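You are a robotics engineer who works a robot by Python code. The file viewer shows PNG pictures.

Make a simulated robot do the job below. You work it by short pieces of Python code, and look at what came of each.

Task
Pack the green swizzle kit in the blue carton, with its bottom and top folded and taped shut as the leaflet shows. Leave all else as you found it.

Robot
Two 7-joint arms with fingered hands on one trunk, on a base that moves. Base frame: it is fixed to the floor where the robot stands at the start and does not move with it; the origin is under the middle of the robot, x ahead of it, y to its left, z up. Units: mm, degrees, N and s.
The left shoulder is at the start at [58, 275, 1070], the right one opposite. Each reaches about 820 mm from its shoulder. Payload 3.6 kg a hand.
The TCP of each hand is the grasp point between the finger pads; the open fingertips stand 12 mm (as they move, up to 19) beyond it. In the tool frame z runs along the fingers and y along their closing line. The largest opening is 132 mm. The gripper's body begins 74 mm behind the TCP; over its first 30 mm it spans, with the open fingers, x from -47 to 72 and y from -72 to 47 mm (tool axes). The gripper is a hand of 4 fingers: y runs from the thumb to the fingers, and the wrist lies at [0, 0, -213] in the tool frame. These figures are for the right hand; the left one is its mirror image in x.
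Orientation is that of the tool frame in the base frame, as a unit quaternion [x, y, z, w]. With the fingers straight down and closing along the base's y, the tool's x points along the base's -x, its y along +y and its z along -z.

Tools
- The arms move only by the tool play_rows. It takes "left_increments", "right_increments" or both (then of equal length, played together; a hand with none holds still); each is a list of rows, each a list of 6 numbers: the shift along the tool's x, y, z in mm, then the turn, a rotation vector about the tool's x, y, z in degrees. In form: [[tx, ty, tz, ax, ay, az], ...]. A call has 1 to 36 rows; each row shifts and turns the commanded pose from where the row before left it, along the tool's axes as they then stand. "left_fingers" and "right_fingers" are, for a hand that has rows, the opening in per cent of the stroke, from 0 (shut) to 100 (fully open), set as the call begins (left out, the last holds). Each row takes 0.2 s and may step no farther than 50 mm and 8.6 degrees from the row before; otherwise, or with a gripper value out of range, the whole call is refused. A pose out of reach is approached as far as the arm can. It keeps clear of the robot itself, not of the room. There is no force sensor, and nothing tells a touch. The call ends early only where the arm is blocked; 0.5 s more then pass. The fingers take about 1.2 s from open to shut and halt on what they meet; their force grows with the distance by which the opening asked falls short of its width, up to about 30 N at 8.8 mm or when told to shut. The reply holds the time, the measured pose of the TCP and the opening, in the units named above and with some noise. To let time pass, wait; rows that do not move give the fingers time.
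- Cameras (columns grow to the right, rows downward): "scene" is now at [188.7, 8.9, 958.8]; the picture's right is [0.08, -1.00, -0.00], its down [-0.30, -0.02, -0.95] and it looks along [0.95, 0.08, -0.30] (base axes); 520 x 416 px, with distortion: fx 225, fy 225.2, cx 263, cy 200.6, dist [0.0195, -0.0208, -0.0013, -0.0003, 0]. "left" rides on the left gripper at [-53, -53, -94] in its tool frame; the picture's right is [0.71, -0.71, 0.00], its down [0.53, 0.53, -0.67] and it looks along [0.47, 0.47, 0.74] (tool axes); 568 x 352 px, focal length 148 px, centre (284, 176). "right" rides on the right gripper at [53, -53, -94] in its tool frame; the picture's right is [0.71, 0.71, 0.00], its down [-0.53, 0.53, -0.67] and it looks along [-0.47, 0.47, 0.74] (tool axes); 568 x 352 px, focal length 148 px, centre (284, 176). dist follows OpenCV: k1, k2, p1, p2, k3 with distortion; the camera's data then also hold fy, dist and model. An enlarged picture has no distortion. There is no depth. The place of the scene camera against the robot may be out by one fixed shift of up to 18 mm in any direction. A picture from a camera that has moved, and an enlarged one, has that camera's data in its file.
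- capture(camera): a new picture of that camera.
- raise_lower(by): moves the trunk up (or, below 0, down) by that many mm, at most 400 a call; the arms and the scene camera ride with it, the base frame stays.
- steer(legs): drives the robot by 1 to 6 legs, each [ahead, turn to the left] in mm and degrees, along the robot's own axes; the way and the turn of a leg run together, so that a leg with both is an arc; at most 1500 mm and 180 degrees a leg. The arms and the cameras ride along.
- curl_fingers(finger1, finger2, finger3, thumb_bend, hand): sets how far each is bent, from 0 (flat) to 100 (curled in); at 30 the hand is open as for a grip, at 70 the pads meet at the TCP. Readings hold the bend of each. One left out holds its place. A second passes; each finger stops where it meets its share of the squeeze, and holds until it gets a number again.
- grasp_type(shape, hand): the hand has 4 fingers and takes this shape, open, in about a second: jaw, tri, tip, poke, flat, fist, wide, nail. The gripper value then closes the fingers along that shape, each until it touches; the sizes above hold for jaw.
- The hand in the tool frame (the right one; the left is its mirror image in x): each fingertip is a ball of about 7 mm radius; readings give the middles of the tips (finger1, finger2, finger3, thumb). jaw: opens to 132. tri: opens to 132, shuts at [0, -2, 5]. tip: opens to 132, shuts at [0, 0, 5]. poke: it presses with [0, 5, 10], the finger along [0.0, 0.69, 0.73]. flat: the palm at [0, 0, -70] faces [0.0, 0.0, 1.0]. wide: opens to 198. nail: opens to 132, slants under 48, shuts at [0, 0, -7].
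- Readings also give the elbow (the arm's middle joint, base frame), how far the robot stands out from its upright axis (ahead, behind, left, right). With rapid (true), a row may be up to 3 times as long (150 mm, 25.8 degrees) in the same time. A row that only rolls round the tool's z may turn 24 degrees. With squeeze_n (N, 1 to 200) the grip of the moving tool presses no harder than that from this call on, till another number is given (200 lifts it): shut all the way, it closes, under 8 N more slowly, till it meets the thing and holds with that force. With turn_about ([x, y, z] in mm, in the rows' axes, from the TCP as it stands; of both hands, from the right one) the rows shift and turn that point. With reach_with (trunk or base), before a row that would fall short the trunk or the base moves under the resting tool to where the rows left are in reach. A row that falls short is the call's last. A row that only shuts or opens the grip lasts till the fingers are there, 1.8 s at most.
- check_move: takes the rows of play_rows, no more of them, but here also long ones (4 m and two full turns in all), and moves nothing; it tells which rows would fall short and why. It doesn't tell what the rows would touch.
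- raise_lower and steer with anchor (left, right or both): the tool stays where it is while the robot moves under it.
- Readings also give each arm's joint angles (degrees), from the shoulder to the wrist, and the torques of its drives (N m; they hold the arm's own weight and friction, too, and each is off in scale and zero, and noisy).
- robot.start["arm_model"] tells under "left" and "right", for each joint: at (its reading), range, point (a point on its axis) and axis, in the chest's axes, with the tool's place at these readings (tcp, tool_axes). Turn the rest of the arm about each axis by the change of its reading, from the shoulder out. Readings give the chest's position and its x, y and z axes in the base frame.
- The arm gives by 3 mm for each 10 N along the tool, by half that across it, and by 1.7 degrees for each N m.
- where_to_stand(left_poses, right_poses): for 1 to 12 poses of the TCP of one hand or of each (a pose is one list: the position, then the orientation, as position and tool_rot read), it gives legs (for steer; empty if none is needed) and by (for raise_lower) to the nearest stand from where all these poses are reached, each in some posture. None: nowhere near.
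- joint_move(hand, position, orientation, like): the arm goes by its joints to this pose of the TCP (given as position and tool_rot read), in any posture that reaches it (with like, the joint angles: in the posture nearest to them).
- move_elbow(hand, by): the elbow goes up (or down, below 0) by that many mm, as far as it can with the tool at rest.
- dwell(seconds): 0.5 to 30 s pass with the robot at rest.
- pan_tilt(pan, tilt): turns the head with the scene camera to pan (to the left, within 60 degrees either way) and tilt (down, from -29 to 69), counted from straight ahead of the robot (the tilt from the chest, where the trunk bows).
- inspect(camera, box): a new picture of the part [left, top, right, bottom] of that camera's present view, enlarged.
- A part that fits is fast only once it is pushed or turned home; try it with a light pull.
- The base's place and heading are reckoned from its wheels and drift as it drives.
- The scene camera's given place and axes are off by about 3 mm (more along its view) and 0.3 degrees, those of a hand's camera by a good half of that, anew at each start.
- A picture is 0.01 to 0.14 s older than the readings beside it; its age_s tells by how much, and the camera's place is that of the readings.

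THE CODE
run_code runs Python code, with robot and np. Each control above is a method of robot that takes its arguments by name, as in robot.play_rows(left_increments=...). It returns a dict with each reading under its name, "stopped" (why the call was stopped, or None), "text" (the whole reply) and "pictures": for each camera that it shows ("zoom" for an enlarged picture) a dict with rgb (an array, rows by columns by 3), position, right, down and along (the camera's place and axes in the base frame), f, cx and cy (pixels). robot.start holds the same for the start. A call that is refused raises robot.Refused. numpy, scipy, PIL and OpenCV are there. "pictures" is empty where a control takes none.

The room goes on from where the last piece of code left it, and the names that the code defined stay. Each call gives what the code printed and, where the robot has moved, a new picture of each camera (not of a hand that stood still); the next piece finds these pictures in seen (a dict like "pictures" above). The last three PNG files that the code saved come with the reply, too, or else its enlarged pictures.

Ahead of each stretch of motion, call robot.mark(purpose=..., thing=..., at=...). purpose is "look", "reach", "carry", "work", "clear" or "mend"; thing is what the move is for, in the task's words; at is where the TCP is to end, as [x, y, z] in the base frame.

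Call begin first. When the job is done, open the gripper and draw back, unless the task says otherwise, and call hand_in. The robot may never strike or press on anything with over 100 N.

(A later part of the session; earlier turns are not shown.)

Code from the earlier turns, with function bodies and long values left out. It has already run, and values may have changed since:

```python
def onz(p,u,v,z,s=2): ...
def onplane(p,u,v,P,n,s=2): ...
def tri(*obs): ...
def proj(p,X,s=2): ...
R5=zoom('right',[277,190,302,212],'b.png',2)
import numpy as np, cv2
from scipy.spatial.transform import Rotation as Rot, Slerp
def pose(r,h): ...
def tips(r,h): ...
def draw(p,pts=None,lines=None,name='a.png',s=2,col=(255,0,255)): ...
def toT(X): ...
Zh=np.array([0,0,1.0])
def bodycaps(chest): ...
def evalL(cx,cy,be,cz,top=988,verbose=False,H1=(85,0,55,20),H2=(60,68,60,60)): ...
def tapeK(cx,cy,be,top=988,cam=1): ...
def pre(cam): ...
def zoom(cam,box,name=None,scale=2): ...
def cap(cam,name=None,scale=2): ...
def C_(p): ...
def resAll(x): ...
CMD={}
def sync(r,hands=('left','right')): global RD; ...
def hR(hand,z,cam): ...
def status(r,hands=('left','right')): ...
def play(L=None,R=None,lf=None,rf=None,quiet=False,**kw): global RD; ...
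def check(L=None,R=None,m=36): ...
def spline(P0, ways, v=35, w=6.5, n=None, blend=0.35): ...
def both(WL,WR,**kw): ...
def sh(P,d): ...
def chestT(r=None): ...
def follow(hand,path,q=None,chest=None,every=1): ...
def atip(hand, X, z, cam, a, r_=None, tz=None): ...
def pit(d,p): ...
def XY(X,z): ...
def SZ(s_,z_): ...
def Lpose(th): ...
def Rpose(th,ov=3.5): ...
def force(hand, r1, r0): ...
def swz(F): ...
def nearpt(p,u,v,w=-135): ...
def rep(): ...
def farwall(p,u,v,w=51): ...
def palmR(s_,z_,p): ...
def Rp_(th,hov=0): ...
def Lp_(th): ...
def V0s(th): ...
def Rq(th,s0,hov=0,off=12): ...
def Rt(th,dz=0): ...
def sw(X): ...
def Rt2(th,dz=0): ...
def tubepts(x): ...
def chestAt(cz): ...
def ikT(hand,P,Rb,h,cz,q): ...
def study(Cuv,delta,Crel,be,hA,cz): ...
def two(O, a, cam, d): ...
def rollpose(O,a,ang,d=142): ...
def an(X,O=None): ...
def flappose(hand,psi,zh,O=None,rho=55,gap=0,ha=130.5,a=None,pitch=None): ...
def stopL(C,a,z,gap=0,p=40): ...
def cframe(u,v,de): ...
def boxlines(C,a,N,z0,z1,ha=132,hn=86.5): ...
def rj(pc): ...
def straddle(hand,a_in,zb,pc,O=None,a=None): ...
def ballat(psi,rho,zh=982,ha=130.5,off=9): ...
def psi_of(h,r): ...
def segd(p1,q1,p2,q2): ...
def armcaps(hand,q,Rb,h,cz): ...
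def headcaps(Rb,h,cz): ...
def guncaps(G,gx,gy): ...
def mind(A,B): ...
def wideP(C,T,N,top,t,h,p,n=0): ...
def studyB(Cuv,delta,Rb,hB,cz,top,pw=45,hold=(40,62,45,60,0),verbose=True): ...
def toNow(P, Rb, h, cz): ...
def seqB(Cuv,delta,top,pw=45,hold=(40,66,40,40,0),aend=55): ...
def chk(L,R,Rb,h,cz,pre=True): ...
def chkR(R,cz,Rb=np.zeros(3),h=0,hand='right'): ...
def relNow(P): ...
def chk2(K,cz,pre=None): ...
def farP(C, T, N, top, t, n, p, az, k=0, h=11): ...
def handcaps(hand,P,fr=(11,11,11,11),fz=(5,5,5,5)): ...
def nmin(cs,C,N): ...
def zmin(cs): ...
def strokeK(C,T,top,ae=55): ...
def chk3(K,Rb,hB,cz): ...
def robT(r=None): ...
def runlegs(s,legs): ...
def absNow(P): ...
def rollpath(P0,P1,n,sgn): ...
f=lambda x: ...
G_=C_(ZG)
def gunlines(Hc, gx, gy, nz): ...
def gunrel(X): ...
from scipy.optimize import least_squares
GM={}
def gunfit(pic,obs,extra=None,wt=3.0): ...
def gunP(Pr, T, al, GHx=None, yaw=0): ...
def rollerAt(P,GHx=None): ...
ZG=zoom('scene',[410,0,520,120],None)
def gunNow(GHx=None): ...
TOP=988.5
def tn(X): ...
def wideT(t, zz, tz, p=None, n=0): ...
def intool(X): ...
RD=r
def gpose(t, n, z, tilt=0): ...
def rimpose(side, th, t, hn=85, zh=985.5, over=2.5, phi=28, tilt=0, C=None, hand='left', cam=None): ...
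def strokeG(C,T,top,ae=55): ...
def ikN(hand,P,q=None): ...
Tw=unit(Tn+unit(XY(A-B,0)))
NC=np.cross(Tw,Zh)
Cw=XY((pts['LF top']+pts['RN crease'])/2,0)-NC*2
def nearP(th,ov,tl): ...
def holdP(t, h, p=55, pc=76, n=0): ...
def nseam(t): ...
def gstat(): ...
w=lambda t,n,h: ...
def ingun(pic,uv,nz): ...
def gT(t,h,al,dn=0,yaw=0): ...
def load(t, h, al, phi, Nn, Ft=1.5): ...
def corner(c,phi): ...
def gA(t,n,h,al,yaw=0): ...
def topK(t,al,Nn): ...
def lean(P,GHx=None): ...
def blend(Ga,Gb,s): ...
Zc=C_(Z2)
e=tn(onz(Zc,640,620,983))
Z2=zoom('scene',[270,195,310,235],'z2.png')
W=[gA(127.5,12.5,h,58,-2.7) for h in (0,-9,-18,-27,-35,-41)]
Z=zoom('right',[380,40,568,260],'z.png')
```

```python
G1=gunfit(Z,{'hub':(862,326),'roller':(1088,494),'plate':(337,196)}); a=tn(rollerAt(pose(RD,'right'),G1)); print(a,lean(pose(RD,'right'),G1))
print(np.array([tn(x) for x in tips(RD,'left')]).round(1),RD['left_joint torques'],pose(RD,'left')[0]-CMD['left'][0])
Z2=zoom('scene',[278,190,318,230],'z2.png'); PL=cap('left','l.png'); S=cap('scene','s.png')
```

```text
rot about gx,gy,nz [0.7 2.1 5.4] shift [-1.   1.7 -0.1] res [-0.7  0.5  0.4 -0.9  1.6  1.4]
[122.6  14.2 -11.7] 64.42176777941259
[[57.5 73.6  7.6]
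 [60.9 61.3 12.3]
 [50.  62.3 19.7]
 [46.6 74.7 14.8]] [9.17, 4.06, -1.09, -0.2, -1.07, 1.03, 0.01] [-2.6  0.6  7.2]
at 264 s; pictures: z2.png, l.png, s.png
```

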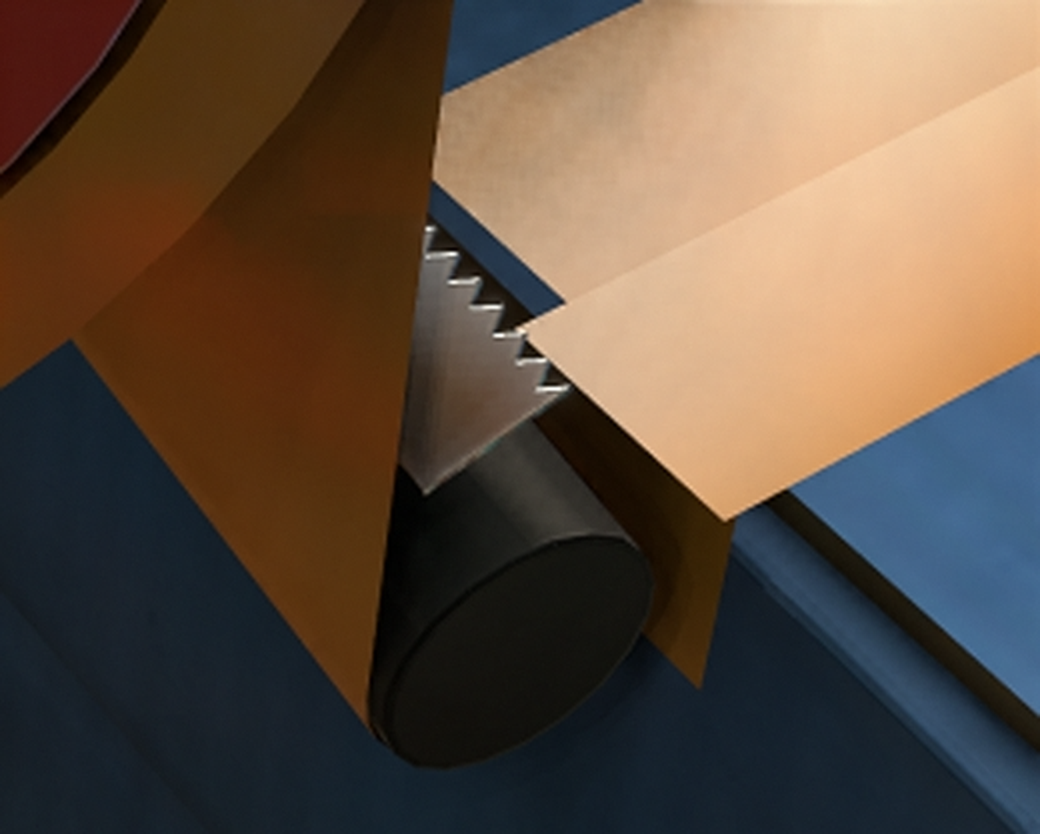

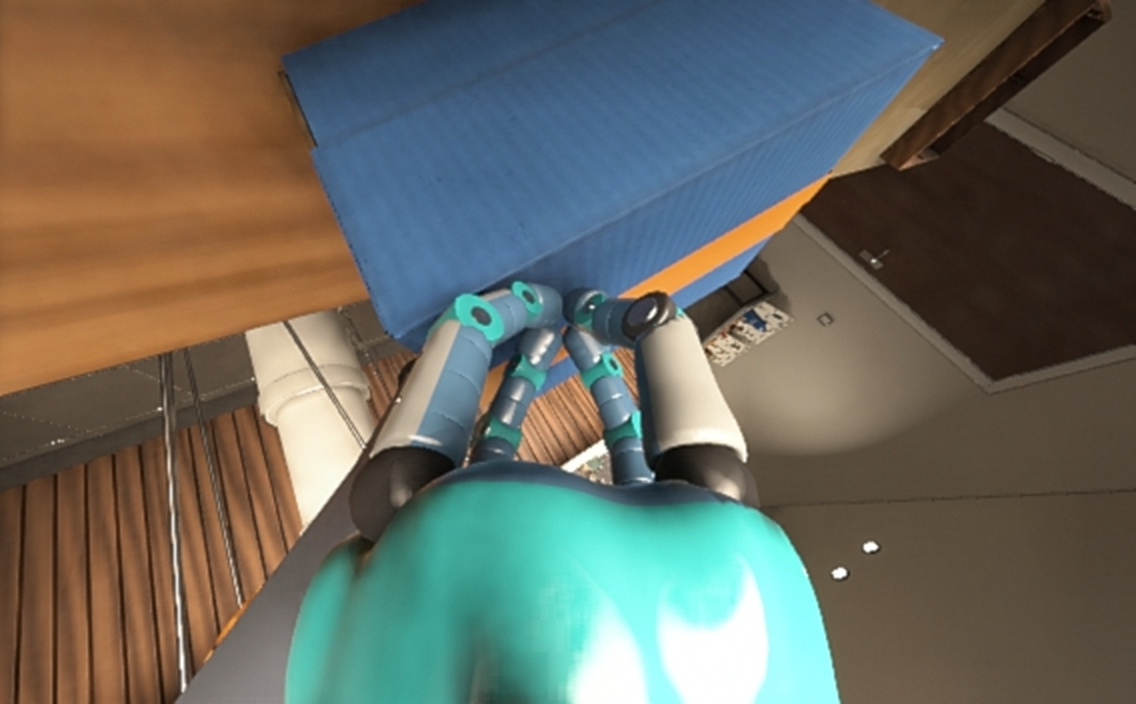

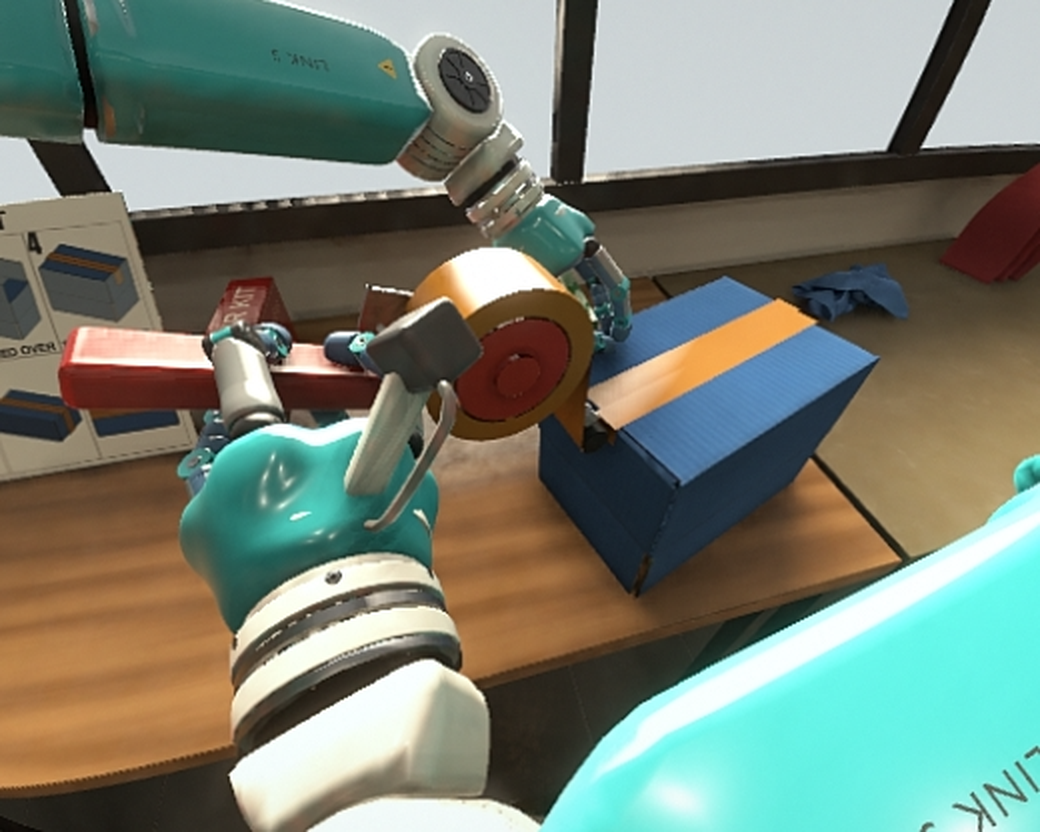

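```python
import inspect as _i
ps=cap('scene','s.png'); pr=cap('right','r.png'); pl=cap('left','l.png')
gstat()
print({k:(np.round(v,2).tolist() if not isinstance(v,(str,dict,type(None))) else '') for k,v in RD.items() if k not in('text','pictures')})
print('Cw',Cw,'Tw',Tw,'NC',NC,'TOP',TOP)
print('lean meas',lean(pose(RD,'right')),'G1',lean(pose(RD,'right'),G1), tn(rollerAt(pose(RD,'right'),G1)))
print('GM',GM)
```

```text
roller meas [126.9  16.3 -17.6] cmd [127.5  12.5 -41. ] bend [61.0, 63.0, 61.0, 62.0]
{'stopped': '', 'time': 263.7, 'left_position': [763.0, -2.0, 1006.2], 'left_tool_rot': [-0.53, 0.78, -0.23, -0.26], 'left_width': 5.3, 'left_shape': '', 'left_bend': [68.0, 68.0, 68.0, 68.0], 'left_fingertips': [[-9.1, 0.0, 5.6], [0.2, 9.9, 6.1], [9.1, 0.2, 5.0], [-0.4, -9.8, 4.7]], 'left_joint angles': [62.6, 11.1, -66.0, 42.0, -74.1, 57.2, 7.3], 'left_joint torques': [9.17, 4.06, -1.09, -0.2, -1.07, 1.03, 0.01], 'left_elbow': [584.6, 310.2, 1253.8], 'right_position': [590.3, 179.3, 1096.7], 'right_tool_rot': [0.65, -0.29, 0.44, -0.55], 'right_width': 28.4, 'right_shape': '', 'right_bend': [61.0, 63.0, 61.0, 62.0], 'right_fingertips': [[21.4, 0.6, 4.7], [0.1, 19.2, 4.3], [-22.3, 0.1, 4.8], [0.0, -18.0, 3.7]], 'right_joint angles': [49.5, 3.5, -103.2, 98.8, -47.0, -84.1, -92.8], 'right_joint torques': [1.9, 12.57, 2.56, -3.51, 2.96, -1.63, 1.45], 'right_elbow': [489.3, -186.4, 1177.4], "right joints allow a turn about the tool's z of": [290.0, -110.0], 'trunk travel left (down, up)': [-665.0, 11.0], 'robot x, y, heading': [246.6, 75.3, -4.5], 'stands out': [619.0, 254.0, 351.0, 345.0], 'chest position': [246.8, 77.5, 1386.8], 'chest axes': [[1.0, -0.08, 0.0], [0.08, 1.0, -0.0], [-0.0, 0.0, 1.0]], 'head pan, tilt': [6.0, 43.9]}
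Cw [732.1 -86.6   0. ] Tw [-0.5  0.9  0. ] NC [ 0.9  0.5 -0. ] TOP 988.5
lean meas 62.511786043253515 G1 64.42176777941259 [122.6  14.2 -11.7]
GM {'hub': array([124.9,  28.3,  28.5]), 'roller': array([230. , -31.9,  26. ]), 'blade': array([218.3,  -7.1,  25. ]), 'plate': array([ 48.8,  40.1, -25.5])}
at 264 s; pictures: s.png, r.png, l.png
```

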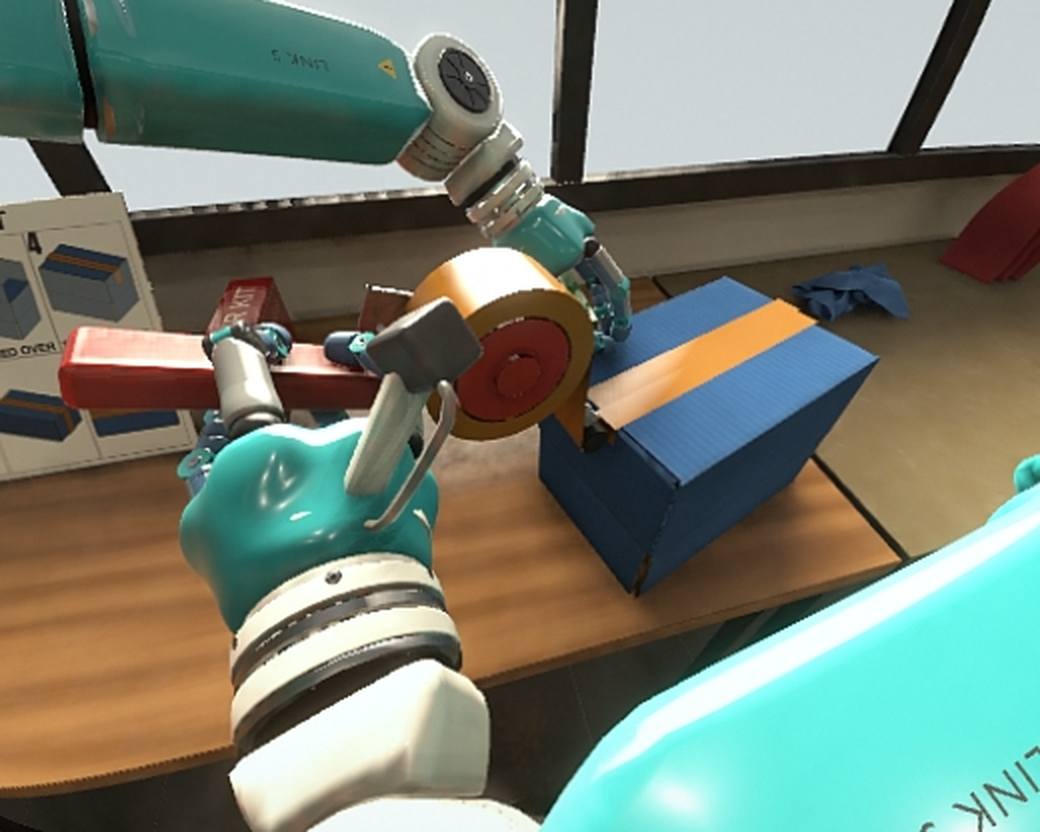

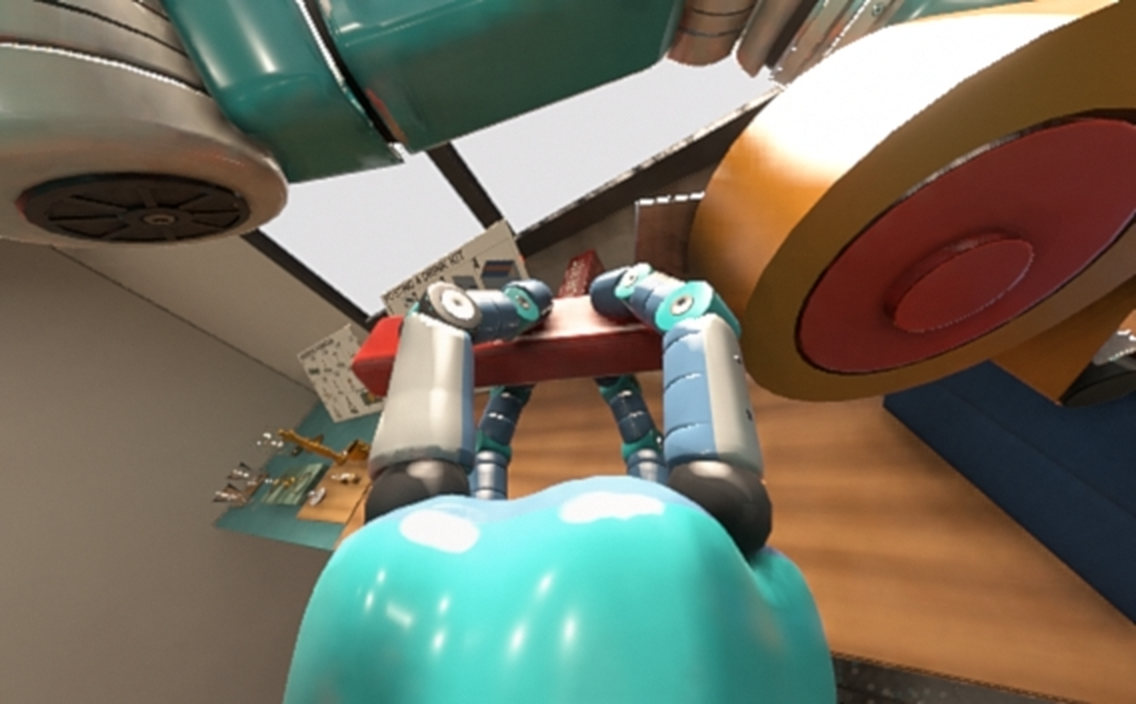

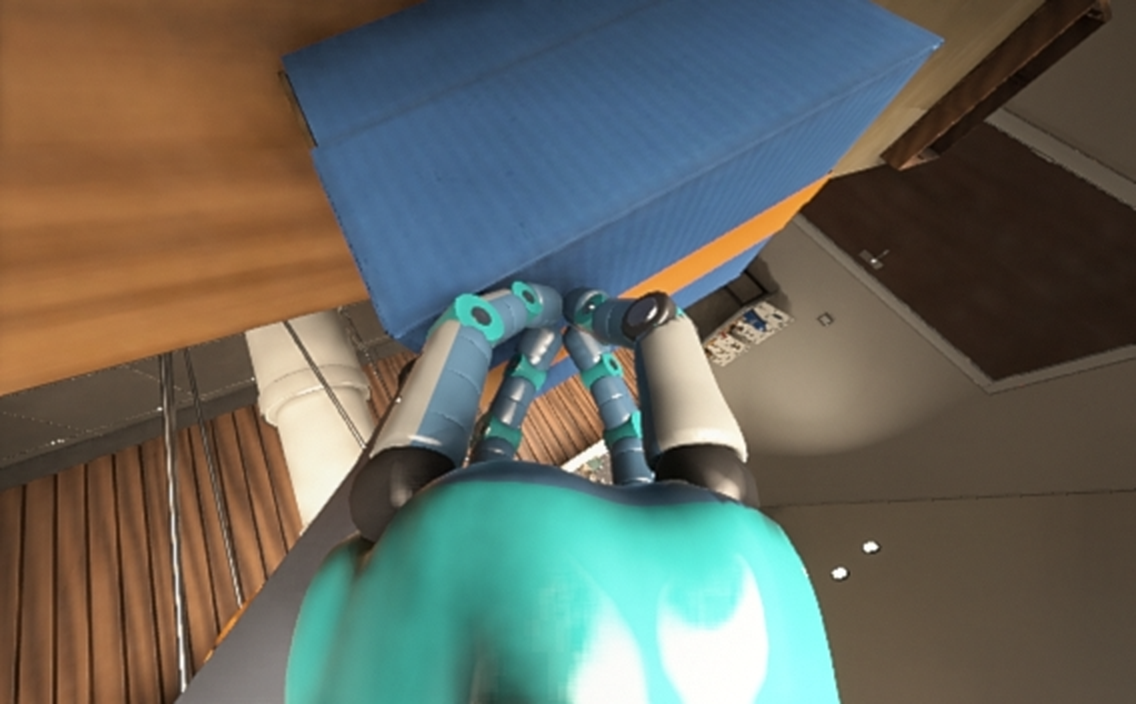

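```python
z1=zoom('scene',[260,175,340,239],'z1.png'); z2=zoom('scene',[250,120,450,310],'z2.png'); z3=zoom('right',[470,120,568,240],'z3.png')
```

```text
at 264 s; pictures: z1.png, z2.png, z3.png
```

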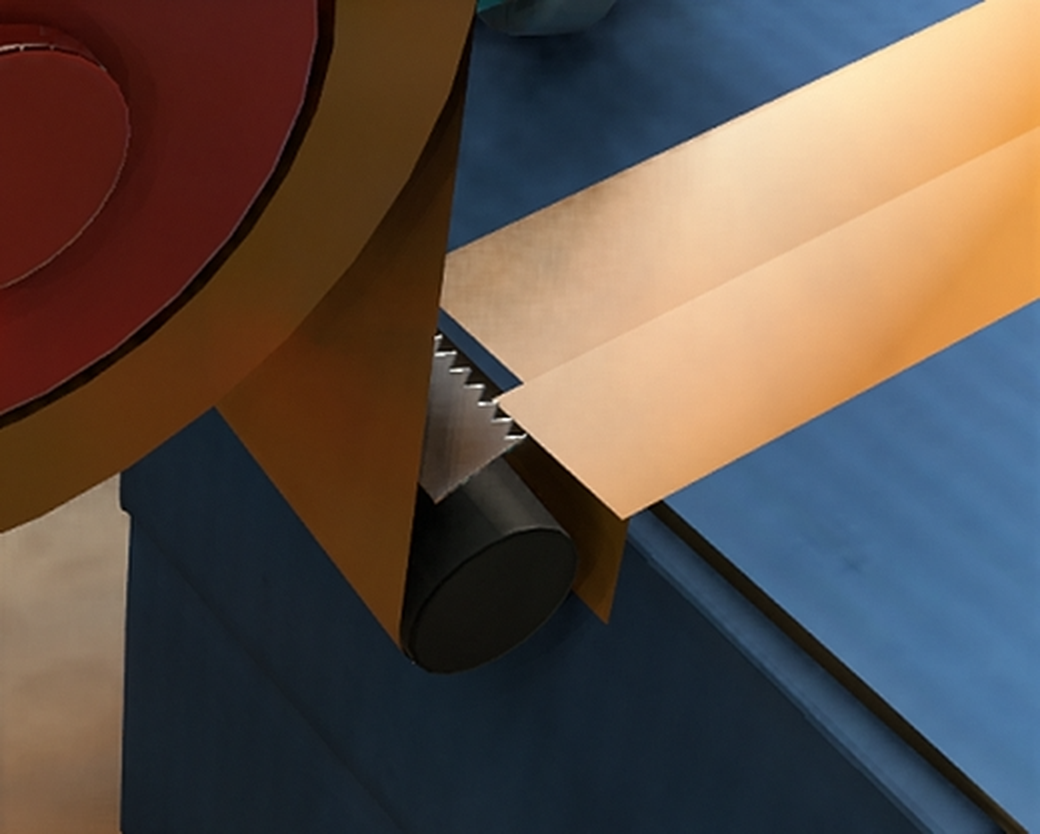

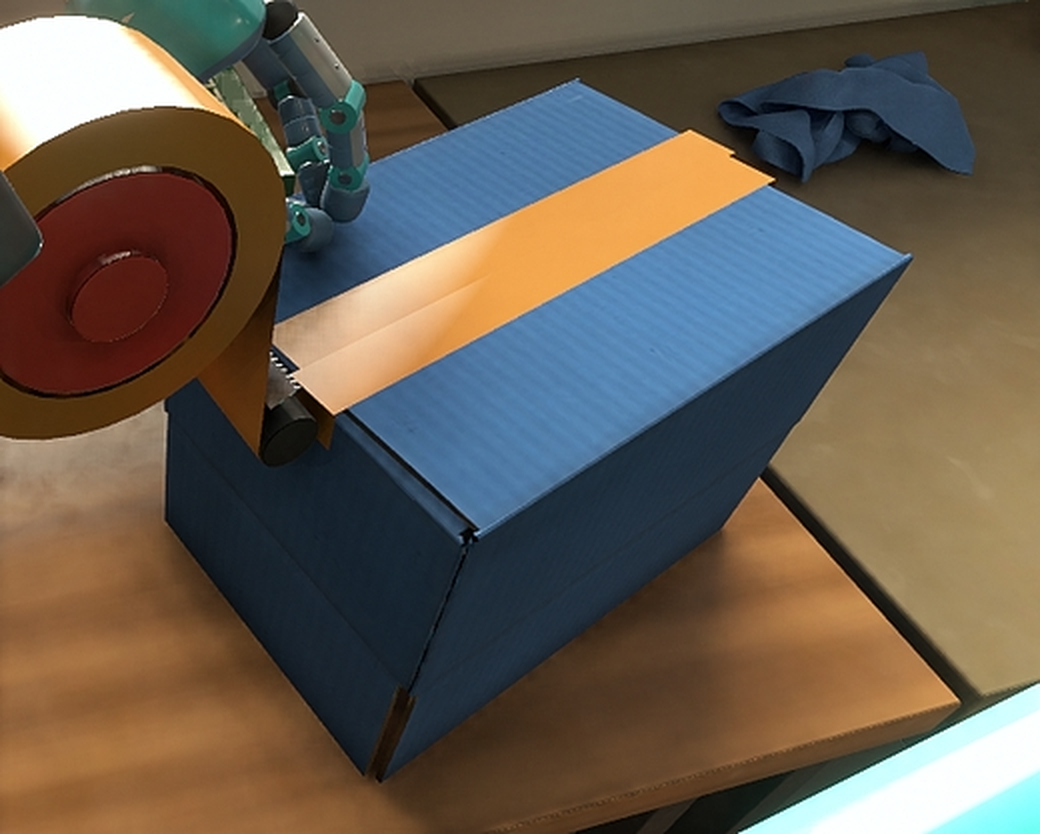

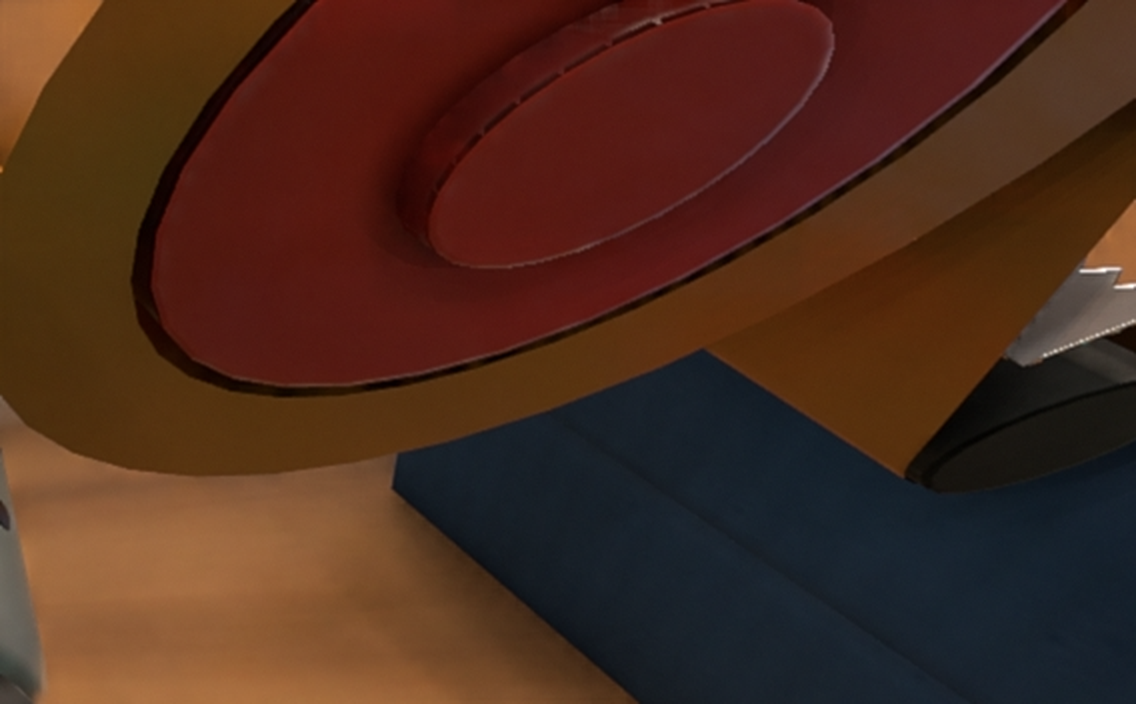

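```python
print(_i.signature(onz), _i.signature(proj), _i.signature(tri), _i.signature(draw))
pc=C_(z2)
for nm,uv,z in [('NL top',(478,530),TOP),('NR top',(912,258),TOP),('FR top',(578,80),TOP),('NL bot',(382,782),799),('NR bot',(722,528),799),('FL bot',(165,518),799),('tape L near',(335,414),TOP),('tape R near',(775,180),TOP),('tape R far',(692,130),TOP)]:
    X=onz(pc,uv,z); print(nm,tn(X).round(1),toT(X).round(0))
```

```text
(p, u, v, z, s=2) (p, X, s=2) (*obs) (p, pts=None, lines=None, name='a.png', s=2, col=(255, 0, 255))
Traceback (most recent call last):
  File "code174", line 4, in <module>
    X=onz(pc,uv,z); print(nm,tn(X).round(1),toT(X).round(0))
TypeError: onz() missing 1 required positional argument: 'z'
at 264 s; pictures: none, as the robot has not moved
```

```python
for nm,uv,z in [('NL top',(478,530),TOP),('NR top',(912,258),TOP),('FR top',(578,80),TOP),('NL bot',(382,782),799),('NR bot',(722,528),799),('FL bot',(165,518),799),('tape L near',(335,414),TOP),('tape R near',(775,180),TOP),('tape R far',(692,130),TOP)]:
    X=onz(z2,*uv,z); print(nm,tn(X).round(1),toT(X).round(0))
# 6-dof fit with shear
def cartonfit(pic,obs,top=None,free=(1,1,1,1,1,1,1),x0=None):
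    top=TOP if top is None else top
    pc=C_(pic)
    def pts(x):
        Rm=Rot.from_rotvec(np.radians(x[3:6])).as_matrix(); B=np.array([Tw,NC,Zh]).T
        return lambda t,n,h: XY(Cw,799)+B@(x[:3]+Rm@np.array([t+n*np.tan(np.radians(x[6])),n,h]))
    def res(x):
        f=pts(x); e=[]
        for q,uv in obs: e+=list(proj(pc,f(*q))[0]-uv)
        return np.r_[e,x*(1-np.array(free))*100]
    s=least_squares(res,np.zeros(7)); print('shift',s.x[:3].round(1),'rot T,N,Z',s.x[3:6].round(1),'shear',s.x[6].round(1),'res',s.fun[:-7].round(0))
    return pts(s.x),s.x
H=TOP-799
obs=[((130,-86.5,H),(478,530)),((-130,-86.5,H),(912,258)),((-130,86.5,H),(578,80)),((128,-86.5,0),(382,782)),((-128,-86.5,0),(722,528)),((132,83,0),(165,518)),((132,-83,0),(366,775))]
print(np.linalg.det(np.array([Tw,NC,Zh]).T))
f,x=cartonfit(z2,obs)
print([tn(f(*q)).round(1) for q,_ in obs])
```

```text
NL top [105.1 -73.8   0. ] [ 41. 291. 988.]
NR top [-162.   -61.7    0. ] [122.  36. 988.]
FR top [-158.6  121.8    0. ] [298.  88. 988.]
NL bot [ 106.3  -76.9 -189.5] [ 37. 291. 799.]
NR bot [-153.4  -62.4 -189.5] [119.  44. 799.]
FL bot [ 115.2  100.9 -189.5] [207. 346. 799.]
tape L near [113.4  -9.    0. ] [101. 316. 988.]
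tape R near [-164.6    6.1    0. ] [188.  52. 988.]
tape R far [-168.7   56.     0. ] [237.  61. 988.]
-0.9999999999999999
shift [-25.2  13.3  -4.1] rot T,N,Z [ 0.1 -0.1 -2.9] shear -0.9 res [ 1.  0. -0. -2.  3.  2. -4. -3. -0. -1. -0.  4.  1.  2.]
[array([101.3, -80. ,  -4. ]), array([-158.4,  -66.7,   -4.3]), array([-152.2,  106.2,   -4.1]), array([  99.6,  -79.7, -193.5]), array([-156.1,  -66.6, -193.8]), array([ 109.6,   89.5, -193.3]), array([ 103.7,  -76.4, -193.5])]
at 264 s; pictures: none, as the robot has not moved
```

```python
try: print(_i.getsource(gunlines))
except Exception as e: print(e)
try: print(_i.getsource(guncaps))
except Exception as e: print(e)
zl=zoom('left',[190,130,350,260],'zl.png')
draw(z1,lines=gunNow(G1),name='a.png')
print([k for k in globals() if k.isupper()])
```

```text
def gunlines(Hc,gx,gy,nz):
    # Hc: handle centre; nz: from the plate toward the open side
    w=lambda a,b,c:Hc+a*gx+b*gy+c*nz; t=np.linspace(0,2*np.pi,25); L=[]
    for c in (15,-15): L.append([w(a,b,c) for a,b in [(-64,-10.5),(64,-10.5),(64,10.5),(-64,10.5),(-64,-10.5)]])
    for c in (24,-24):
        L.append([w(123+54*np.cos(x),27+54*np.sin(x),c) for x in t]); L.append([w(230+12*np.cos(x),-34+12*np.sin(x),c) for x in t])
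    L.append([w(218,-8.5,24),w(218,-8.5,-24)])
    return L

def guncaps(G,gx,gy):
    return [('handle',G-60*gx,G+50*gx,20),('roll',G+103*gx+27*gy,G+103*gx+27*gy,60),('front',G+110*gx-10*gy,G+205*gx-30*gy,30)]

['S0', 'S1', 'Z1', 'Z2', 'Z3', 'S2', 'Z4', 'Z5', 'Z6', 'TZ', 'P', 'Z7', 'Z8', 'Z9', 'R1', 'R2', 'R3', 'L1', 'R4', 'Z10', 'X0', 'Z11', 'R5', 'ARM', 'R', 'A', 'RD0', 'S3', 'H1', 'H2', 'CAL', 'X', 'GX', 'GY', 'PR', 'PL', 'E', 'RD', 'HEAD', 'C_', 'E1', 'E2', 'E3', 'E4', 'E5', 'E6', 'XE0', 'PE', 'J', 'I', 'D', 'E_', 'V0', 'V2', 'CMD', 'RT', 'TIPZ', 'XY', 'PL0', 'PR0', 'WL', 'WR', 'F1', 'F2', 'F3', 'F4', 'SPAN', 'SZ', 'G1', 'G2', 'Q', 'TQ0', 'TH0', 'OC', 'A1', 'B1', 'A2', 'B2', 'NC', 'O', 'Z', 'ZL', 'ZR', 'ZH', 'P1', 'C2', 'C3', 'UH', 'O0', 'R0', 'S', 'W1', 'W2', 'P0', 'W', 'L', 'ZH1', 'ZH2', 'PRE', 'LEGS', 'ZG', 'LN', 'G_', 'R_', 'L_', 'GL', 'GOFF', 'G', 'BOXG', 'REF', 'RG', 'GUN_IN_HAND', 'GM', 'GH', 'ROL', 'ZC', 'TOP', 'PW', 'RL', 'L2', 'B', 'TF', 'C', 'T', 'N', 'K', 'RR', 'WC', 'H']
at 264 s; pictures: zl.png, a.png
```

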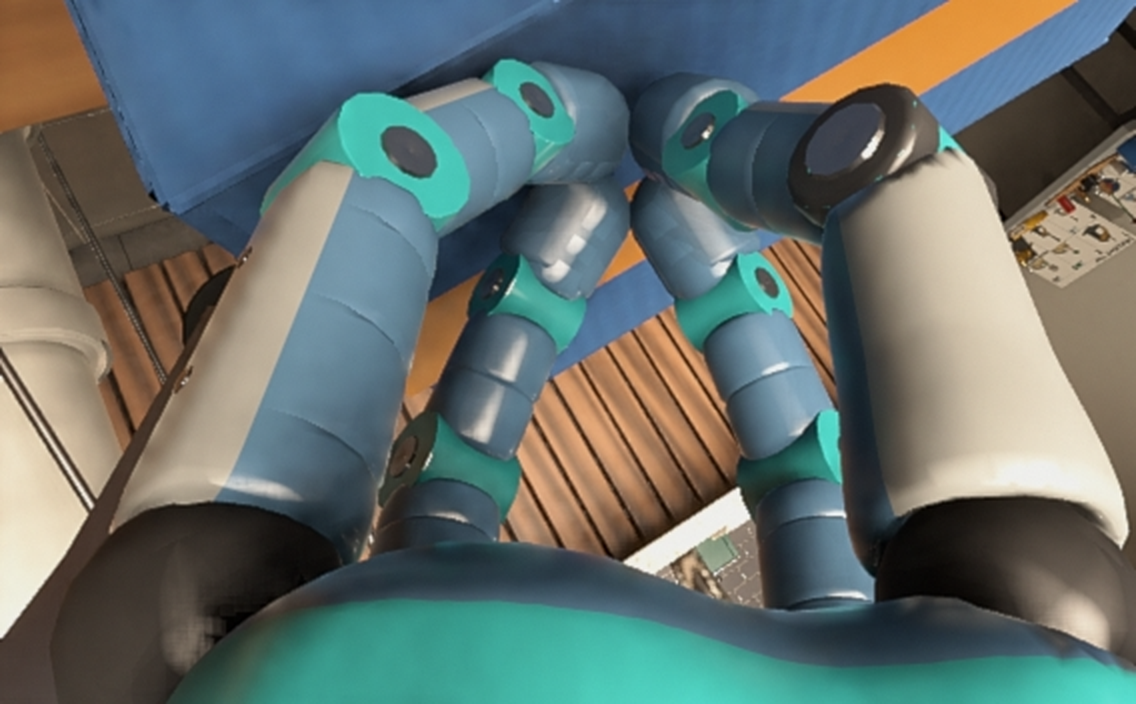

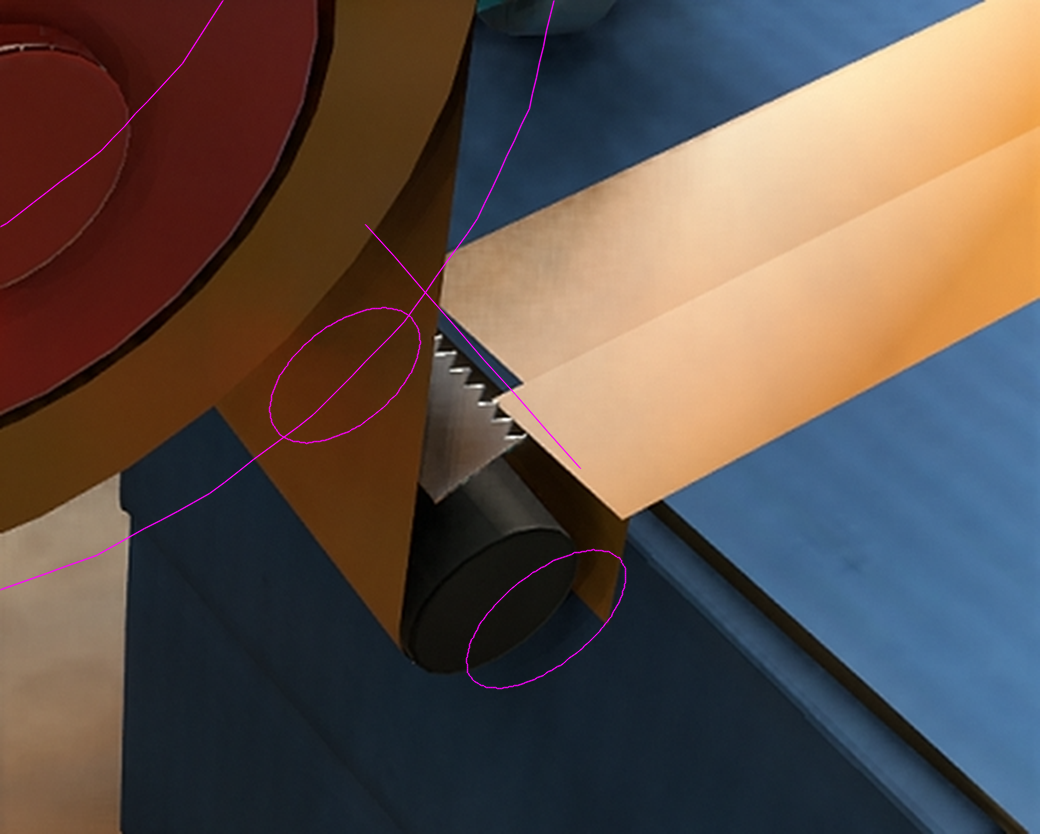

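```python
names=[k for k,v in list(globals().items()) if isinstance(v,dict) and 'rgb' in v]
print(names)
from PIL import Image, ImageDraw
def sheet(ns,name,w=340):
    ims=[]
    for k in ns:
        im=Image.fromarray(np.asarray(globals()[k]['rgb']).astype('uint8')); im=im.resize((w,int(w*im.height/im.width))); ImageDraw.Draw(im).text((4,4),k,fill=(255,0,255)); ims.append(im)
    cols=5; hh=max(i.height for i in ims); rows=(len(ims)+cols-1)//cols
    S_=Image.new('RGB',(cols*w,rows*hh))
    for i,im in enumerate(ims): S_.paste(im,((i%cols)*w,(i//cols)*hh))
    S_.save(name)
sheet(names[:30],'sh1.png',300); sheet(names[30:60],'sh2.png',300)
if len(names)>60: sheet(names[60:95],'sh3.png',300)
```

```text
['S0', 'S1', 'Z1', 'Z2', 'Z3', 'S2', 'Z4', 'Z5', 'Z6', 'Z7', 'Z8', 'Z9', 'R1', 'R2', 'R3', 'R4', 'Z10', 'Z11', 'R5', 'S3', 'H1', 'H2', 'PR', 'PL', 'E1', 'E2', 'E3', 'E4', 'E5', 'E6', 'F1', 'F2', 'F3', 'F4', 'Lc', 'G2', 'pc', 'Qp', 'Z', 'ZL', 'ZR', 'Za', 'Zb', 'Zc', 'Zd', 'Zr', 'S', 'Rc', 'ps', 'ZH1', 'ZH2', 'ZG', 'ZLf', 'G_', 'R_', 'L_', 'REF', 'REFfull', 'REFc', 'ZC', 'pic', 'Rc2', 'pr', 'pl', 'z1', 'z2', 'z3', 'zl']
at 264 s; pictures: sh1.png, sh2.png, sh3.png
```

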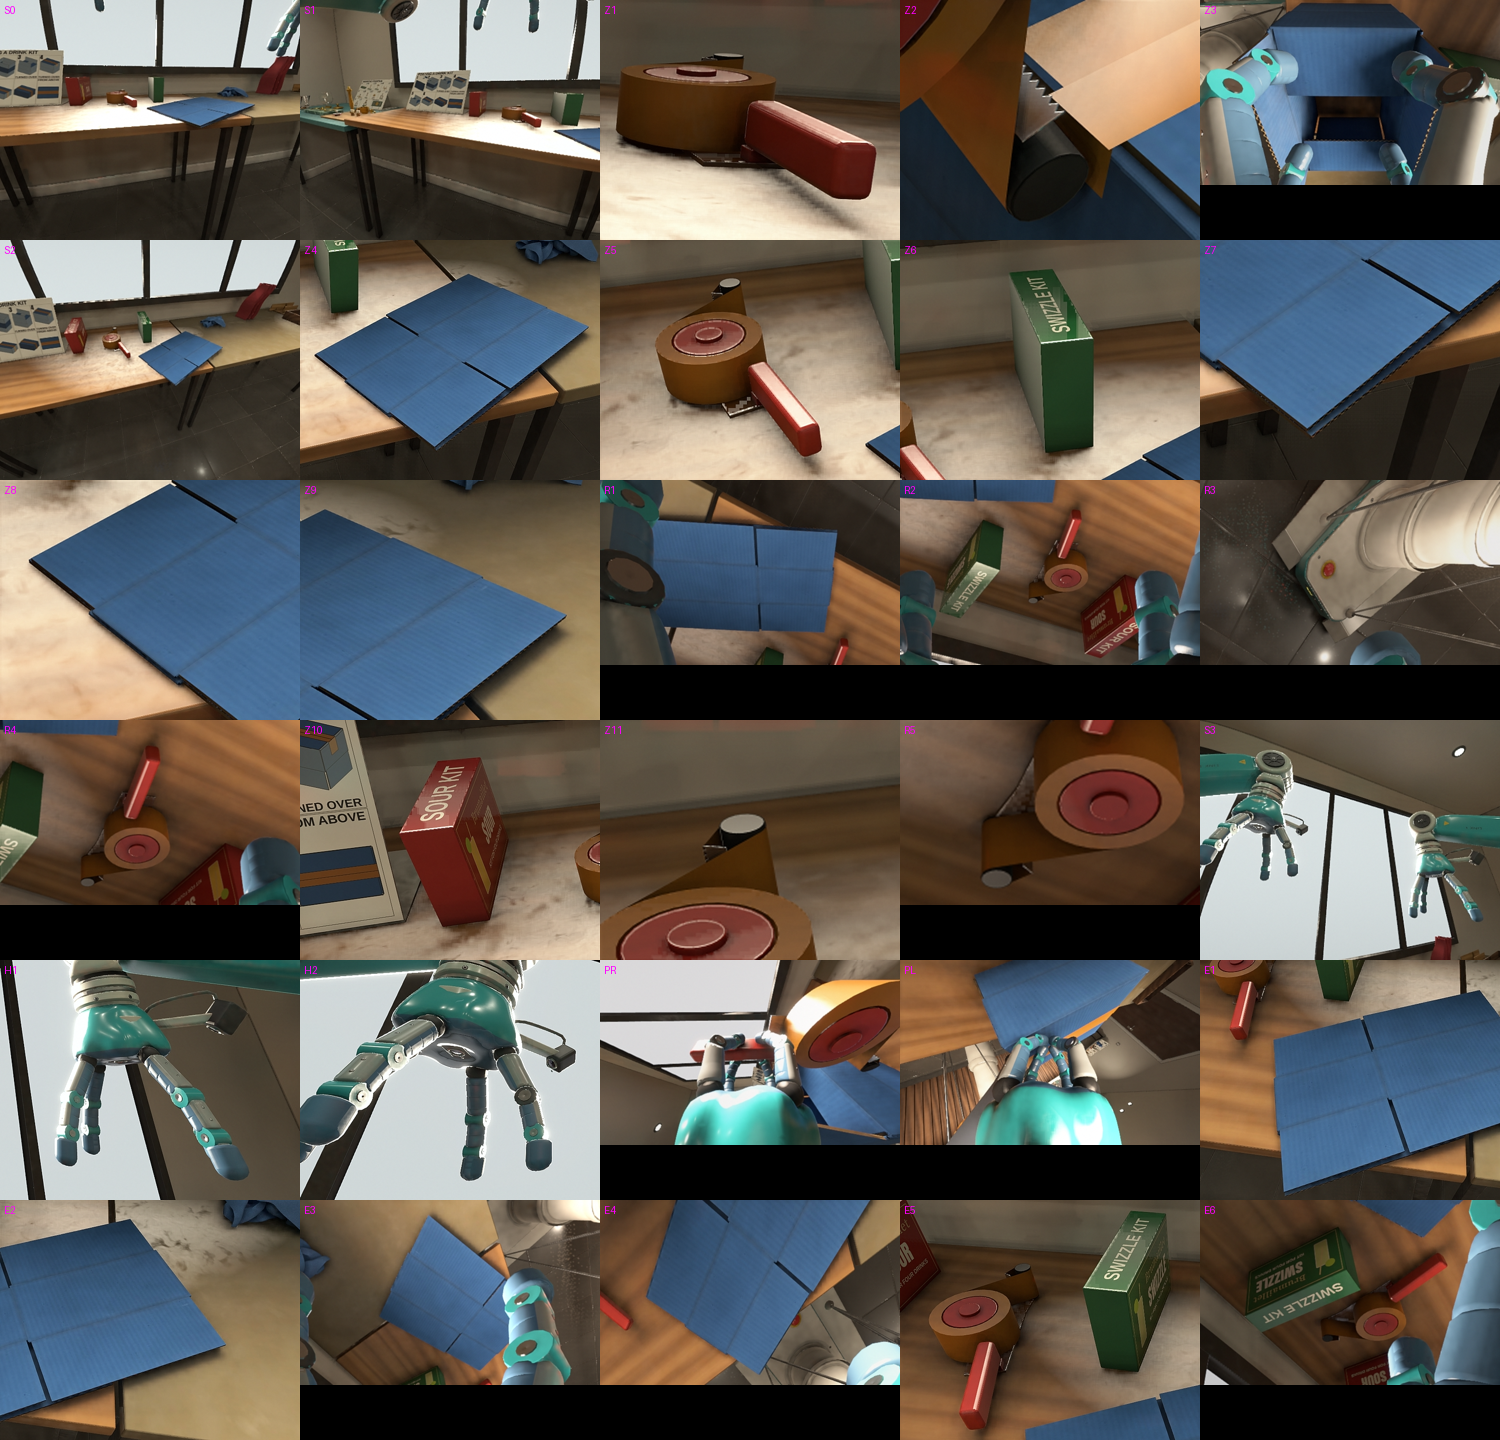

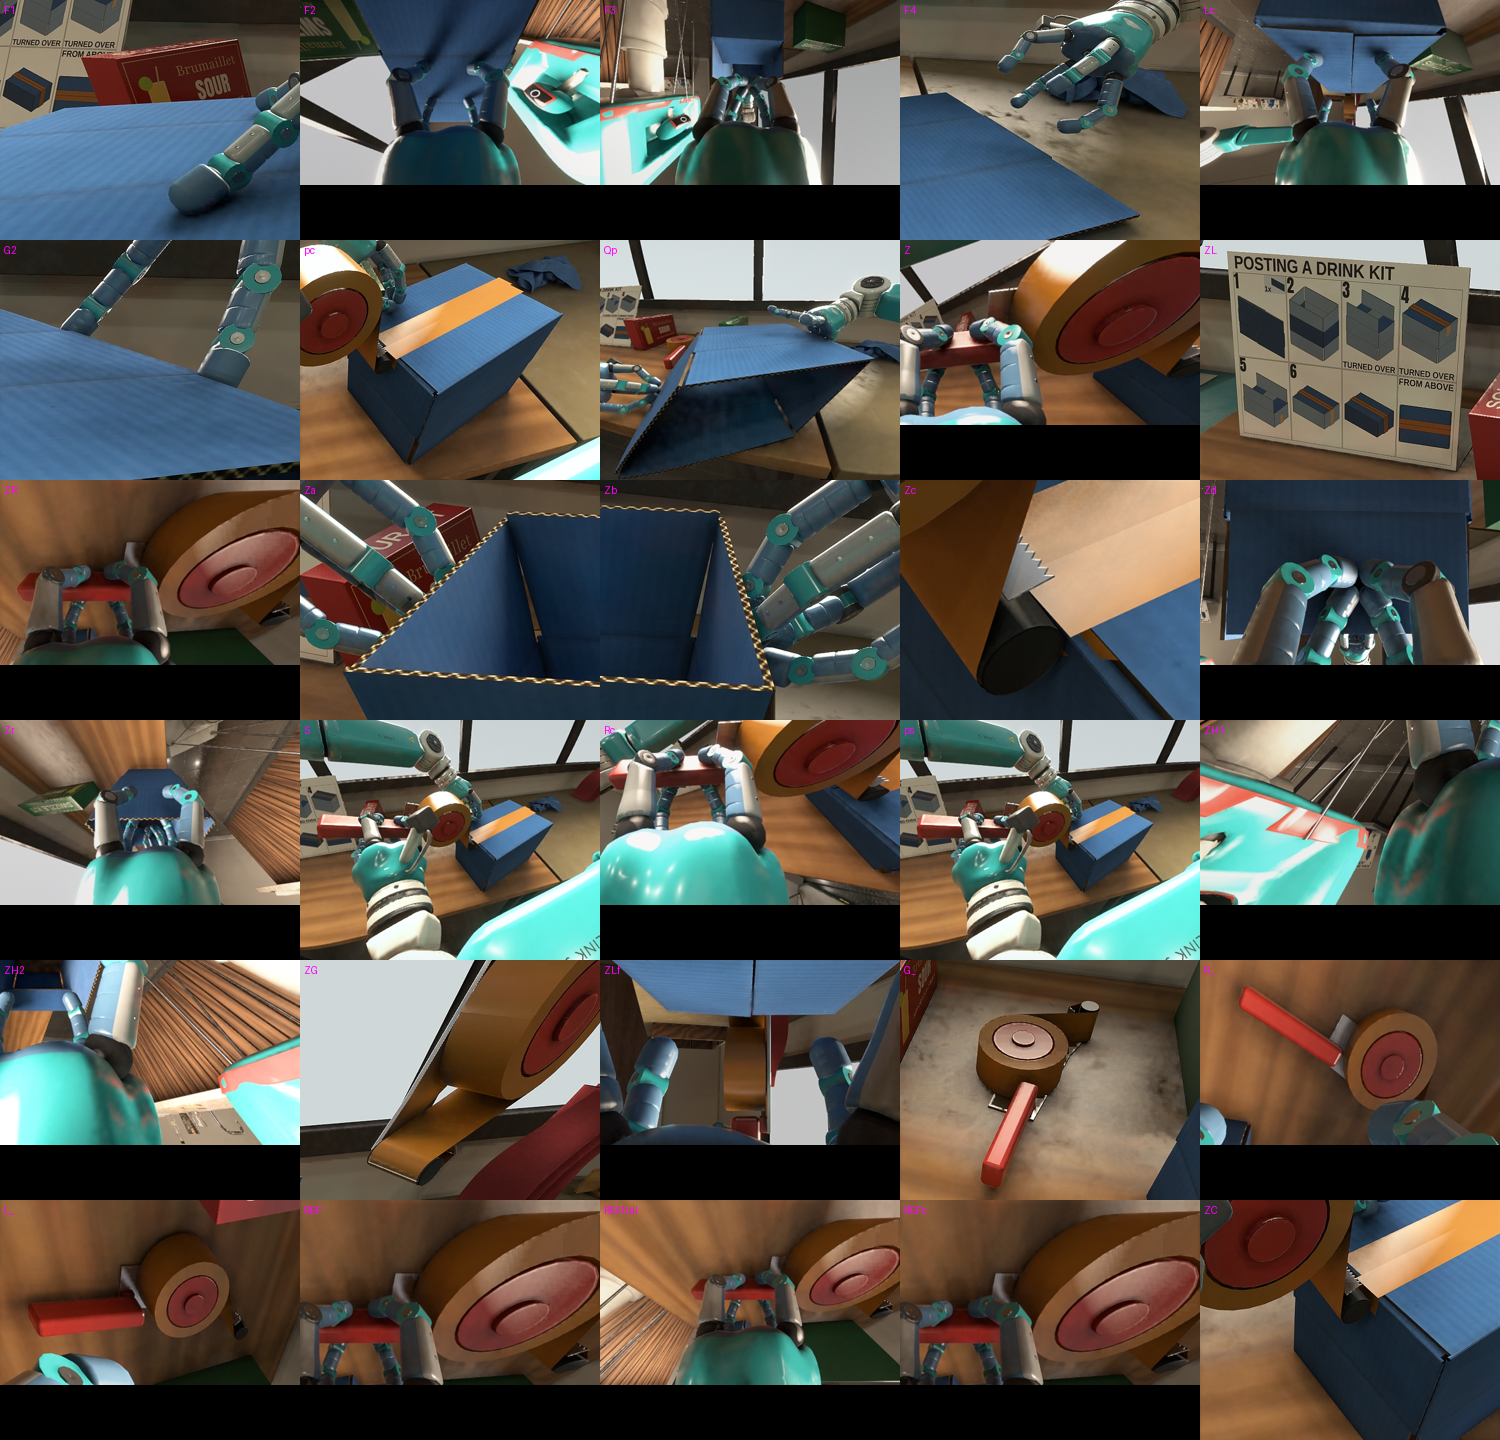

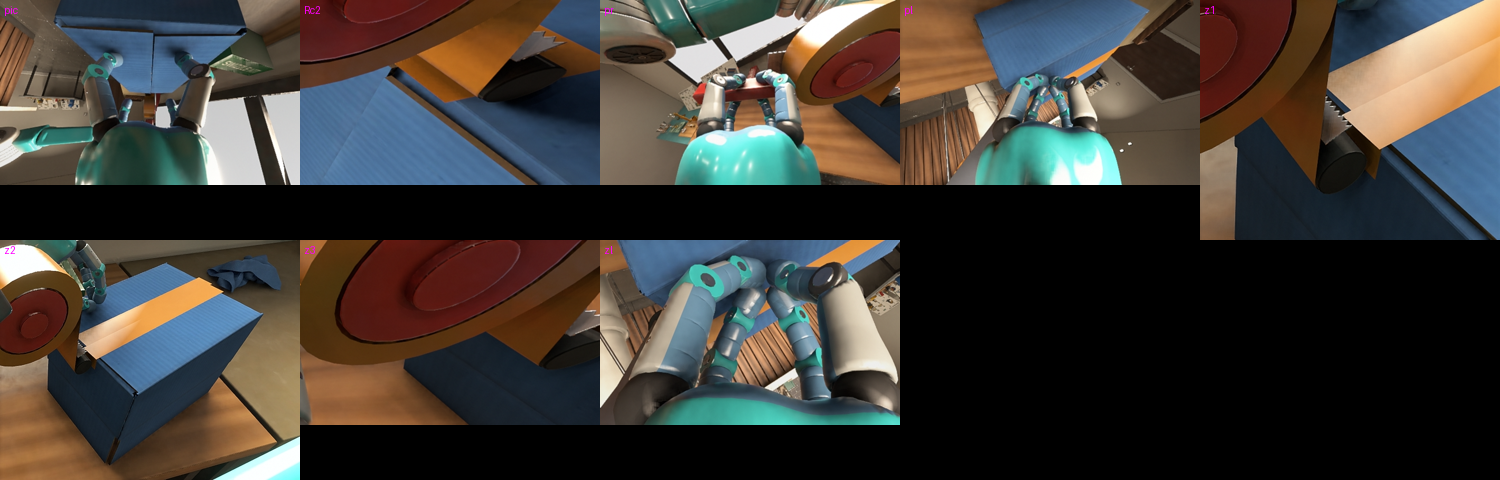

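```python
def bright(p,name,g=0.6,s=2):
    a=np.asarray(p['rgb']).astype(float)/255; im=Image.fromarray((a**g*255).astype('uint8')); im.resize((im.width*s,im.height*s),Image.LANCZOS).save(name)
bright(ZG,'a.png'); bright(G_,'b.png'); bright(R5,'c.png')
```

```text
at 264 s; pictures: a.png, b.png, c.png
```

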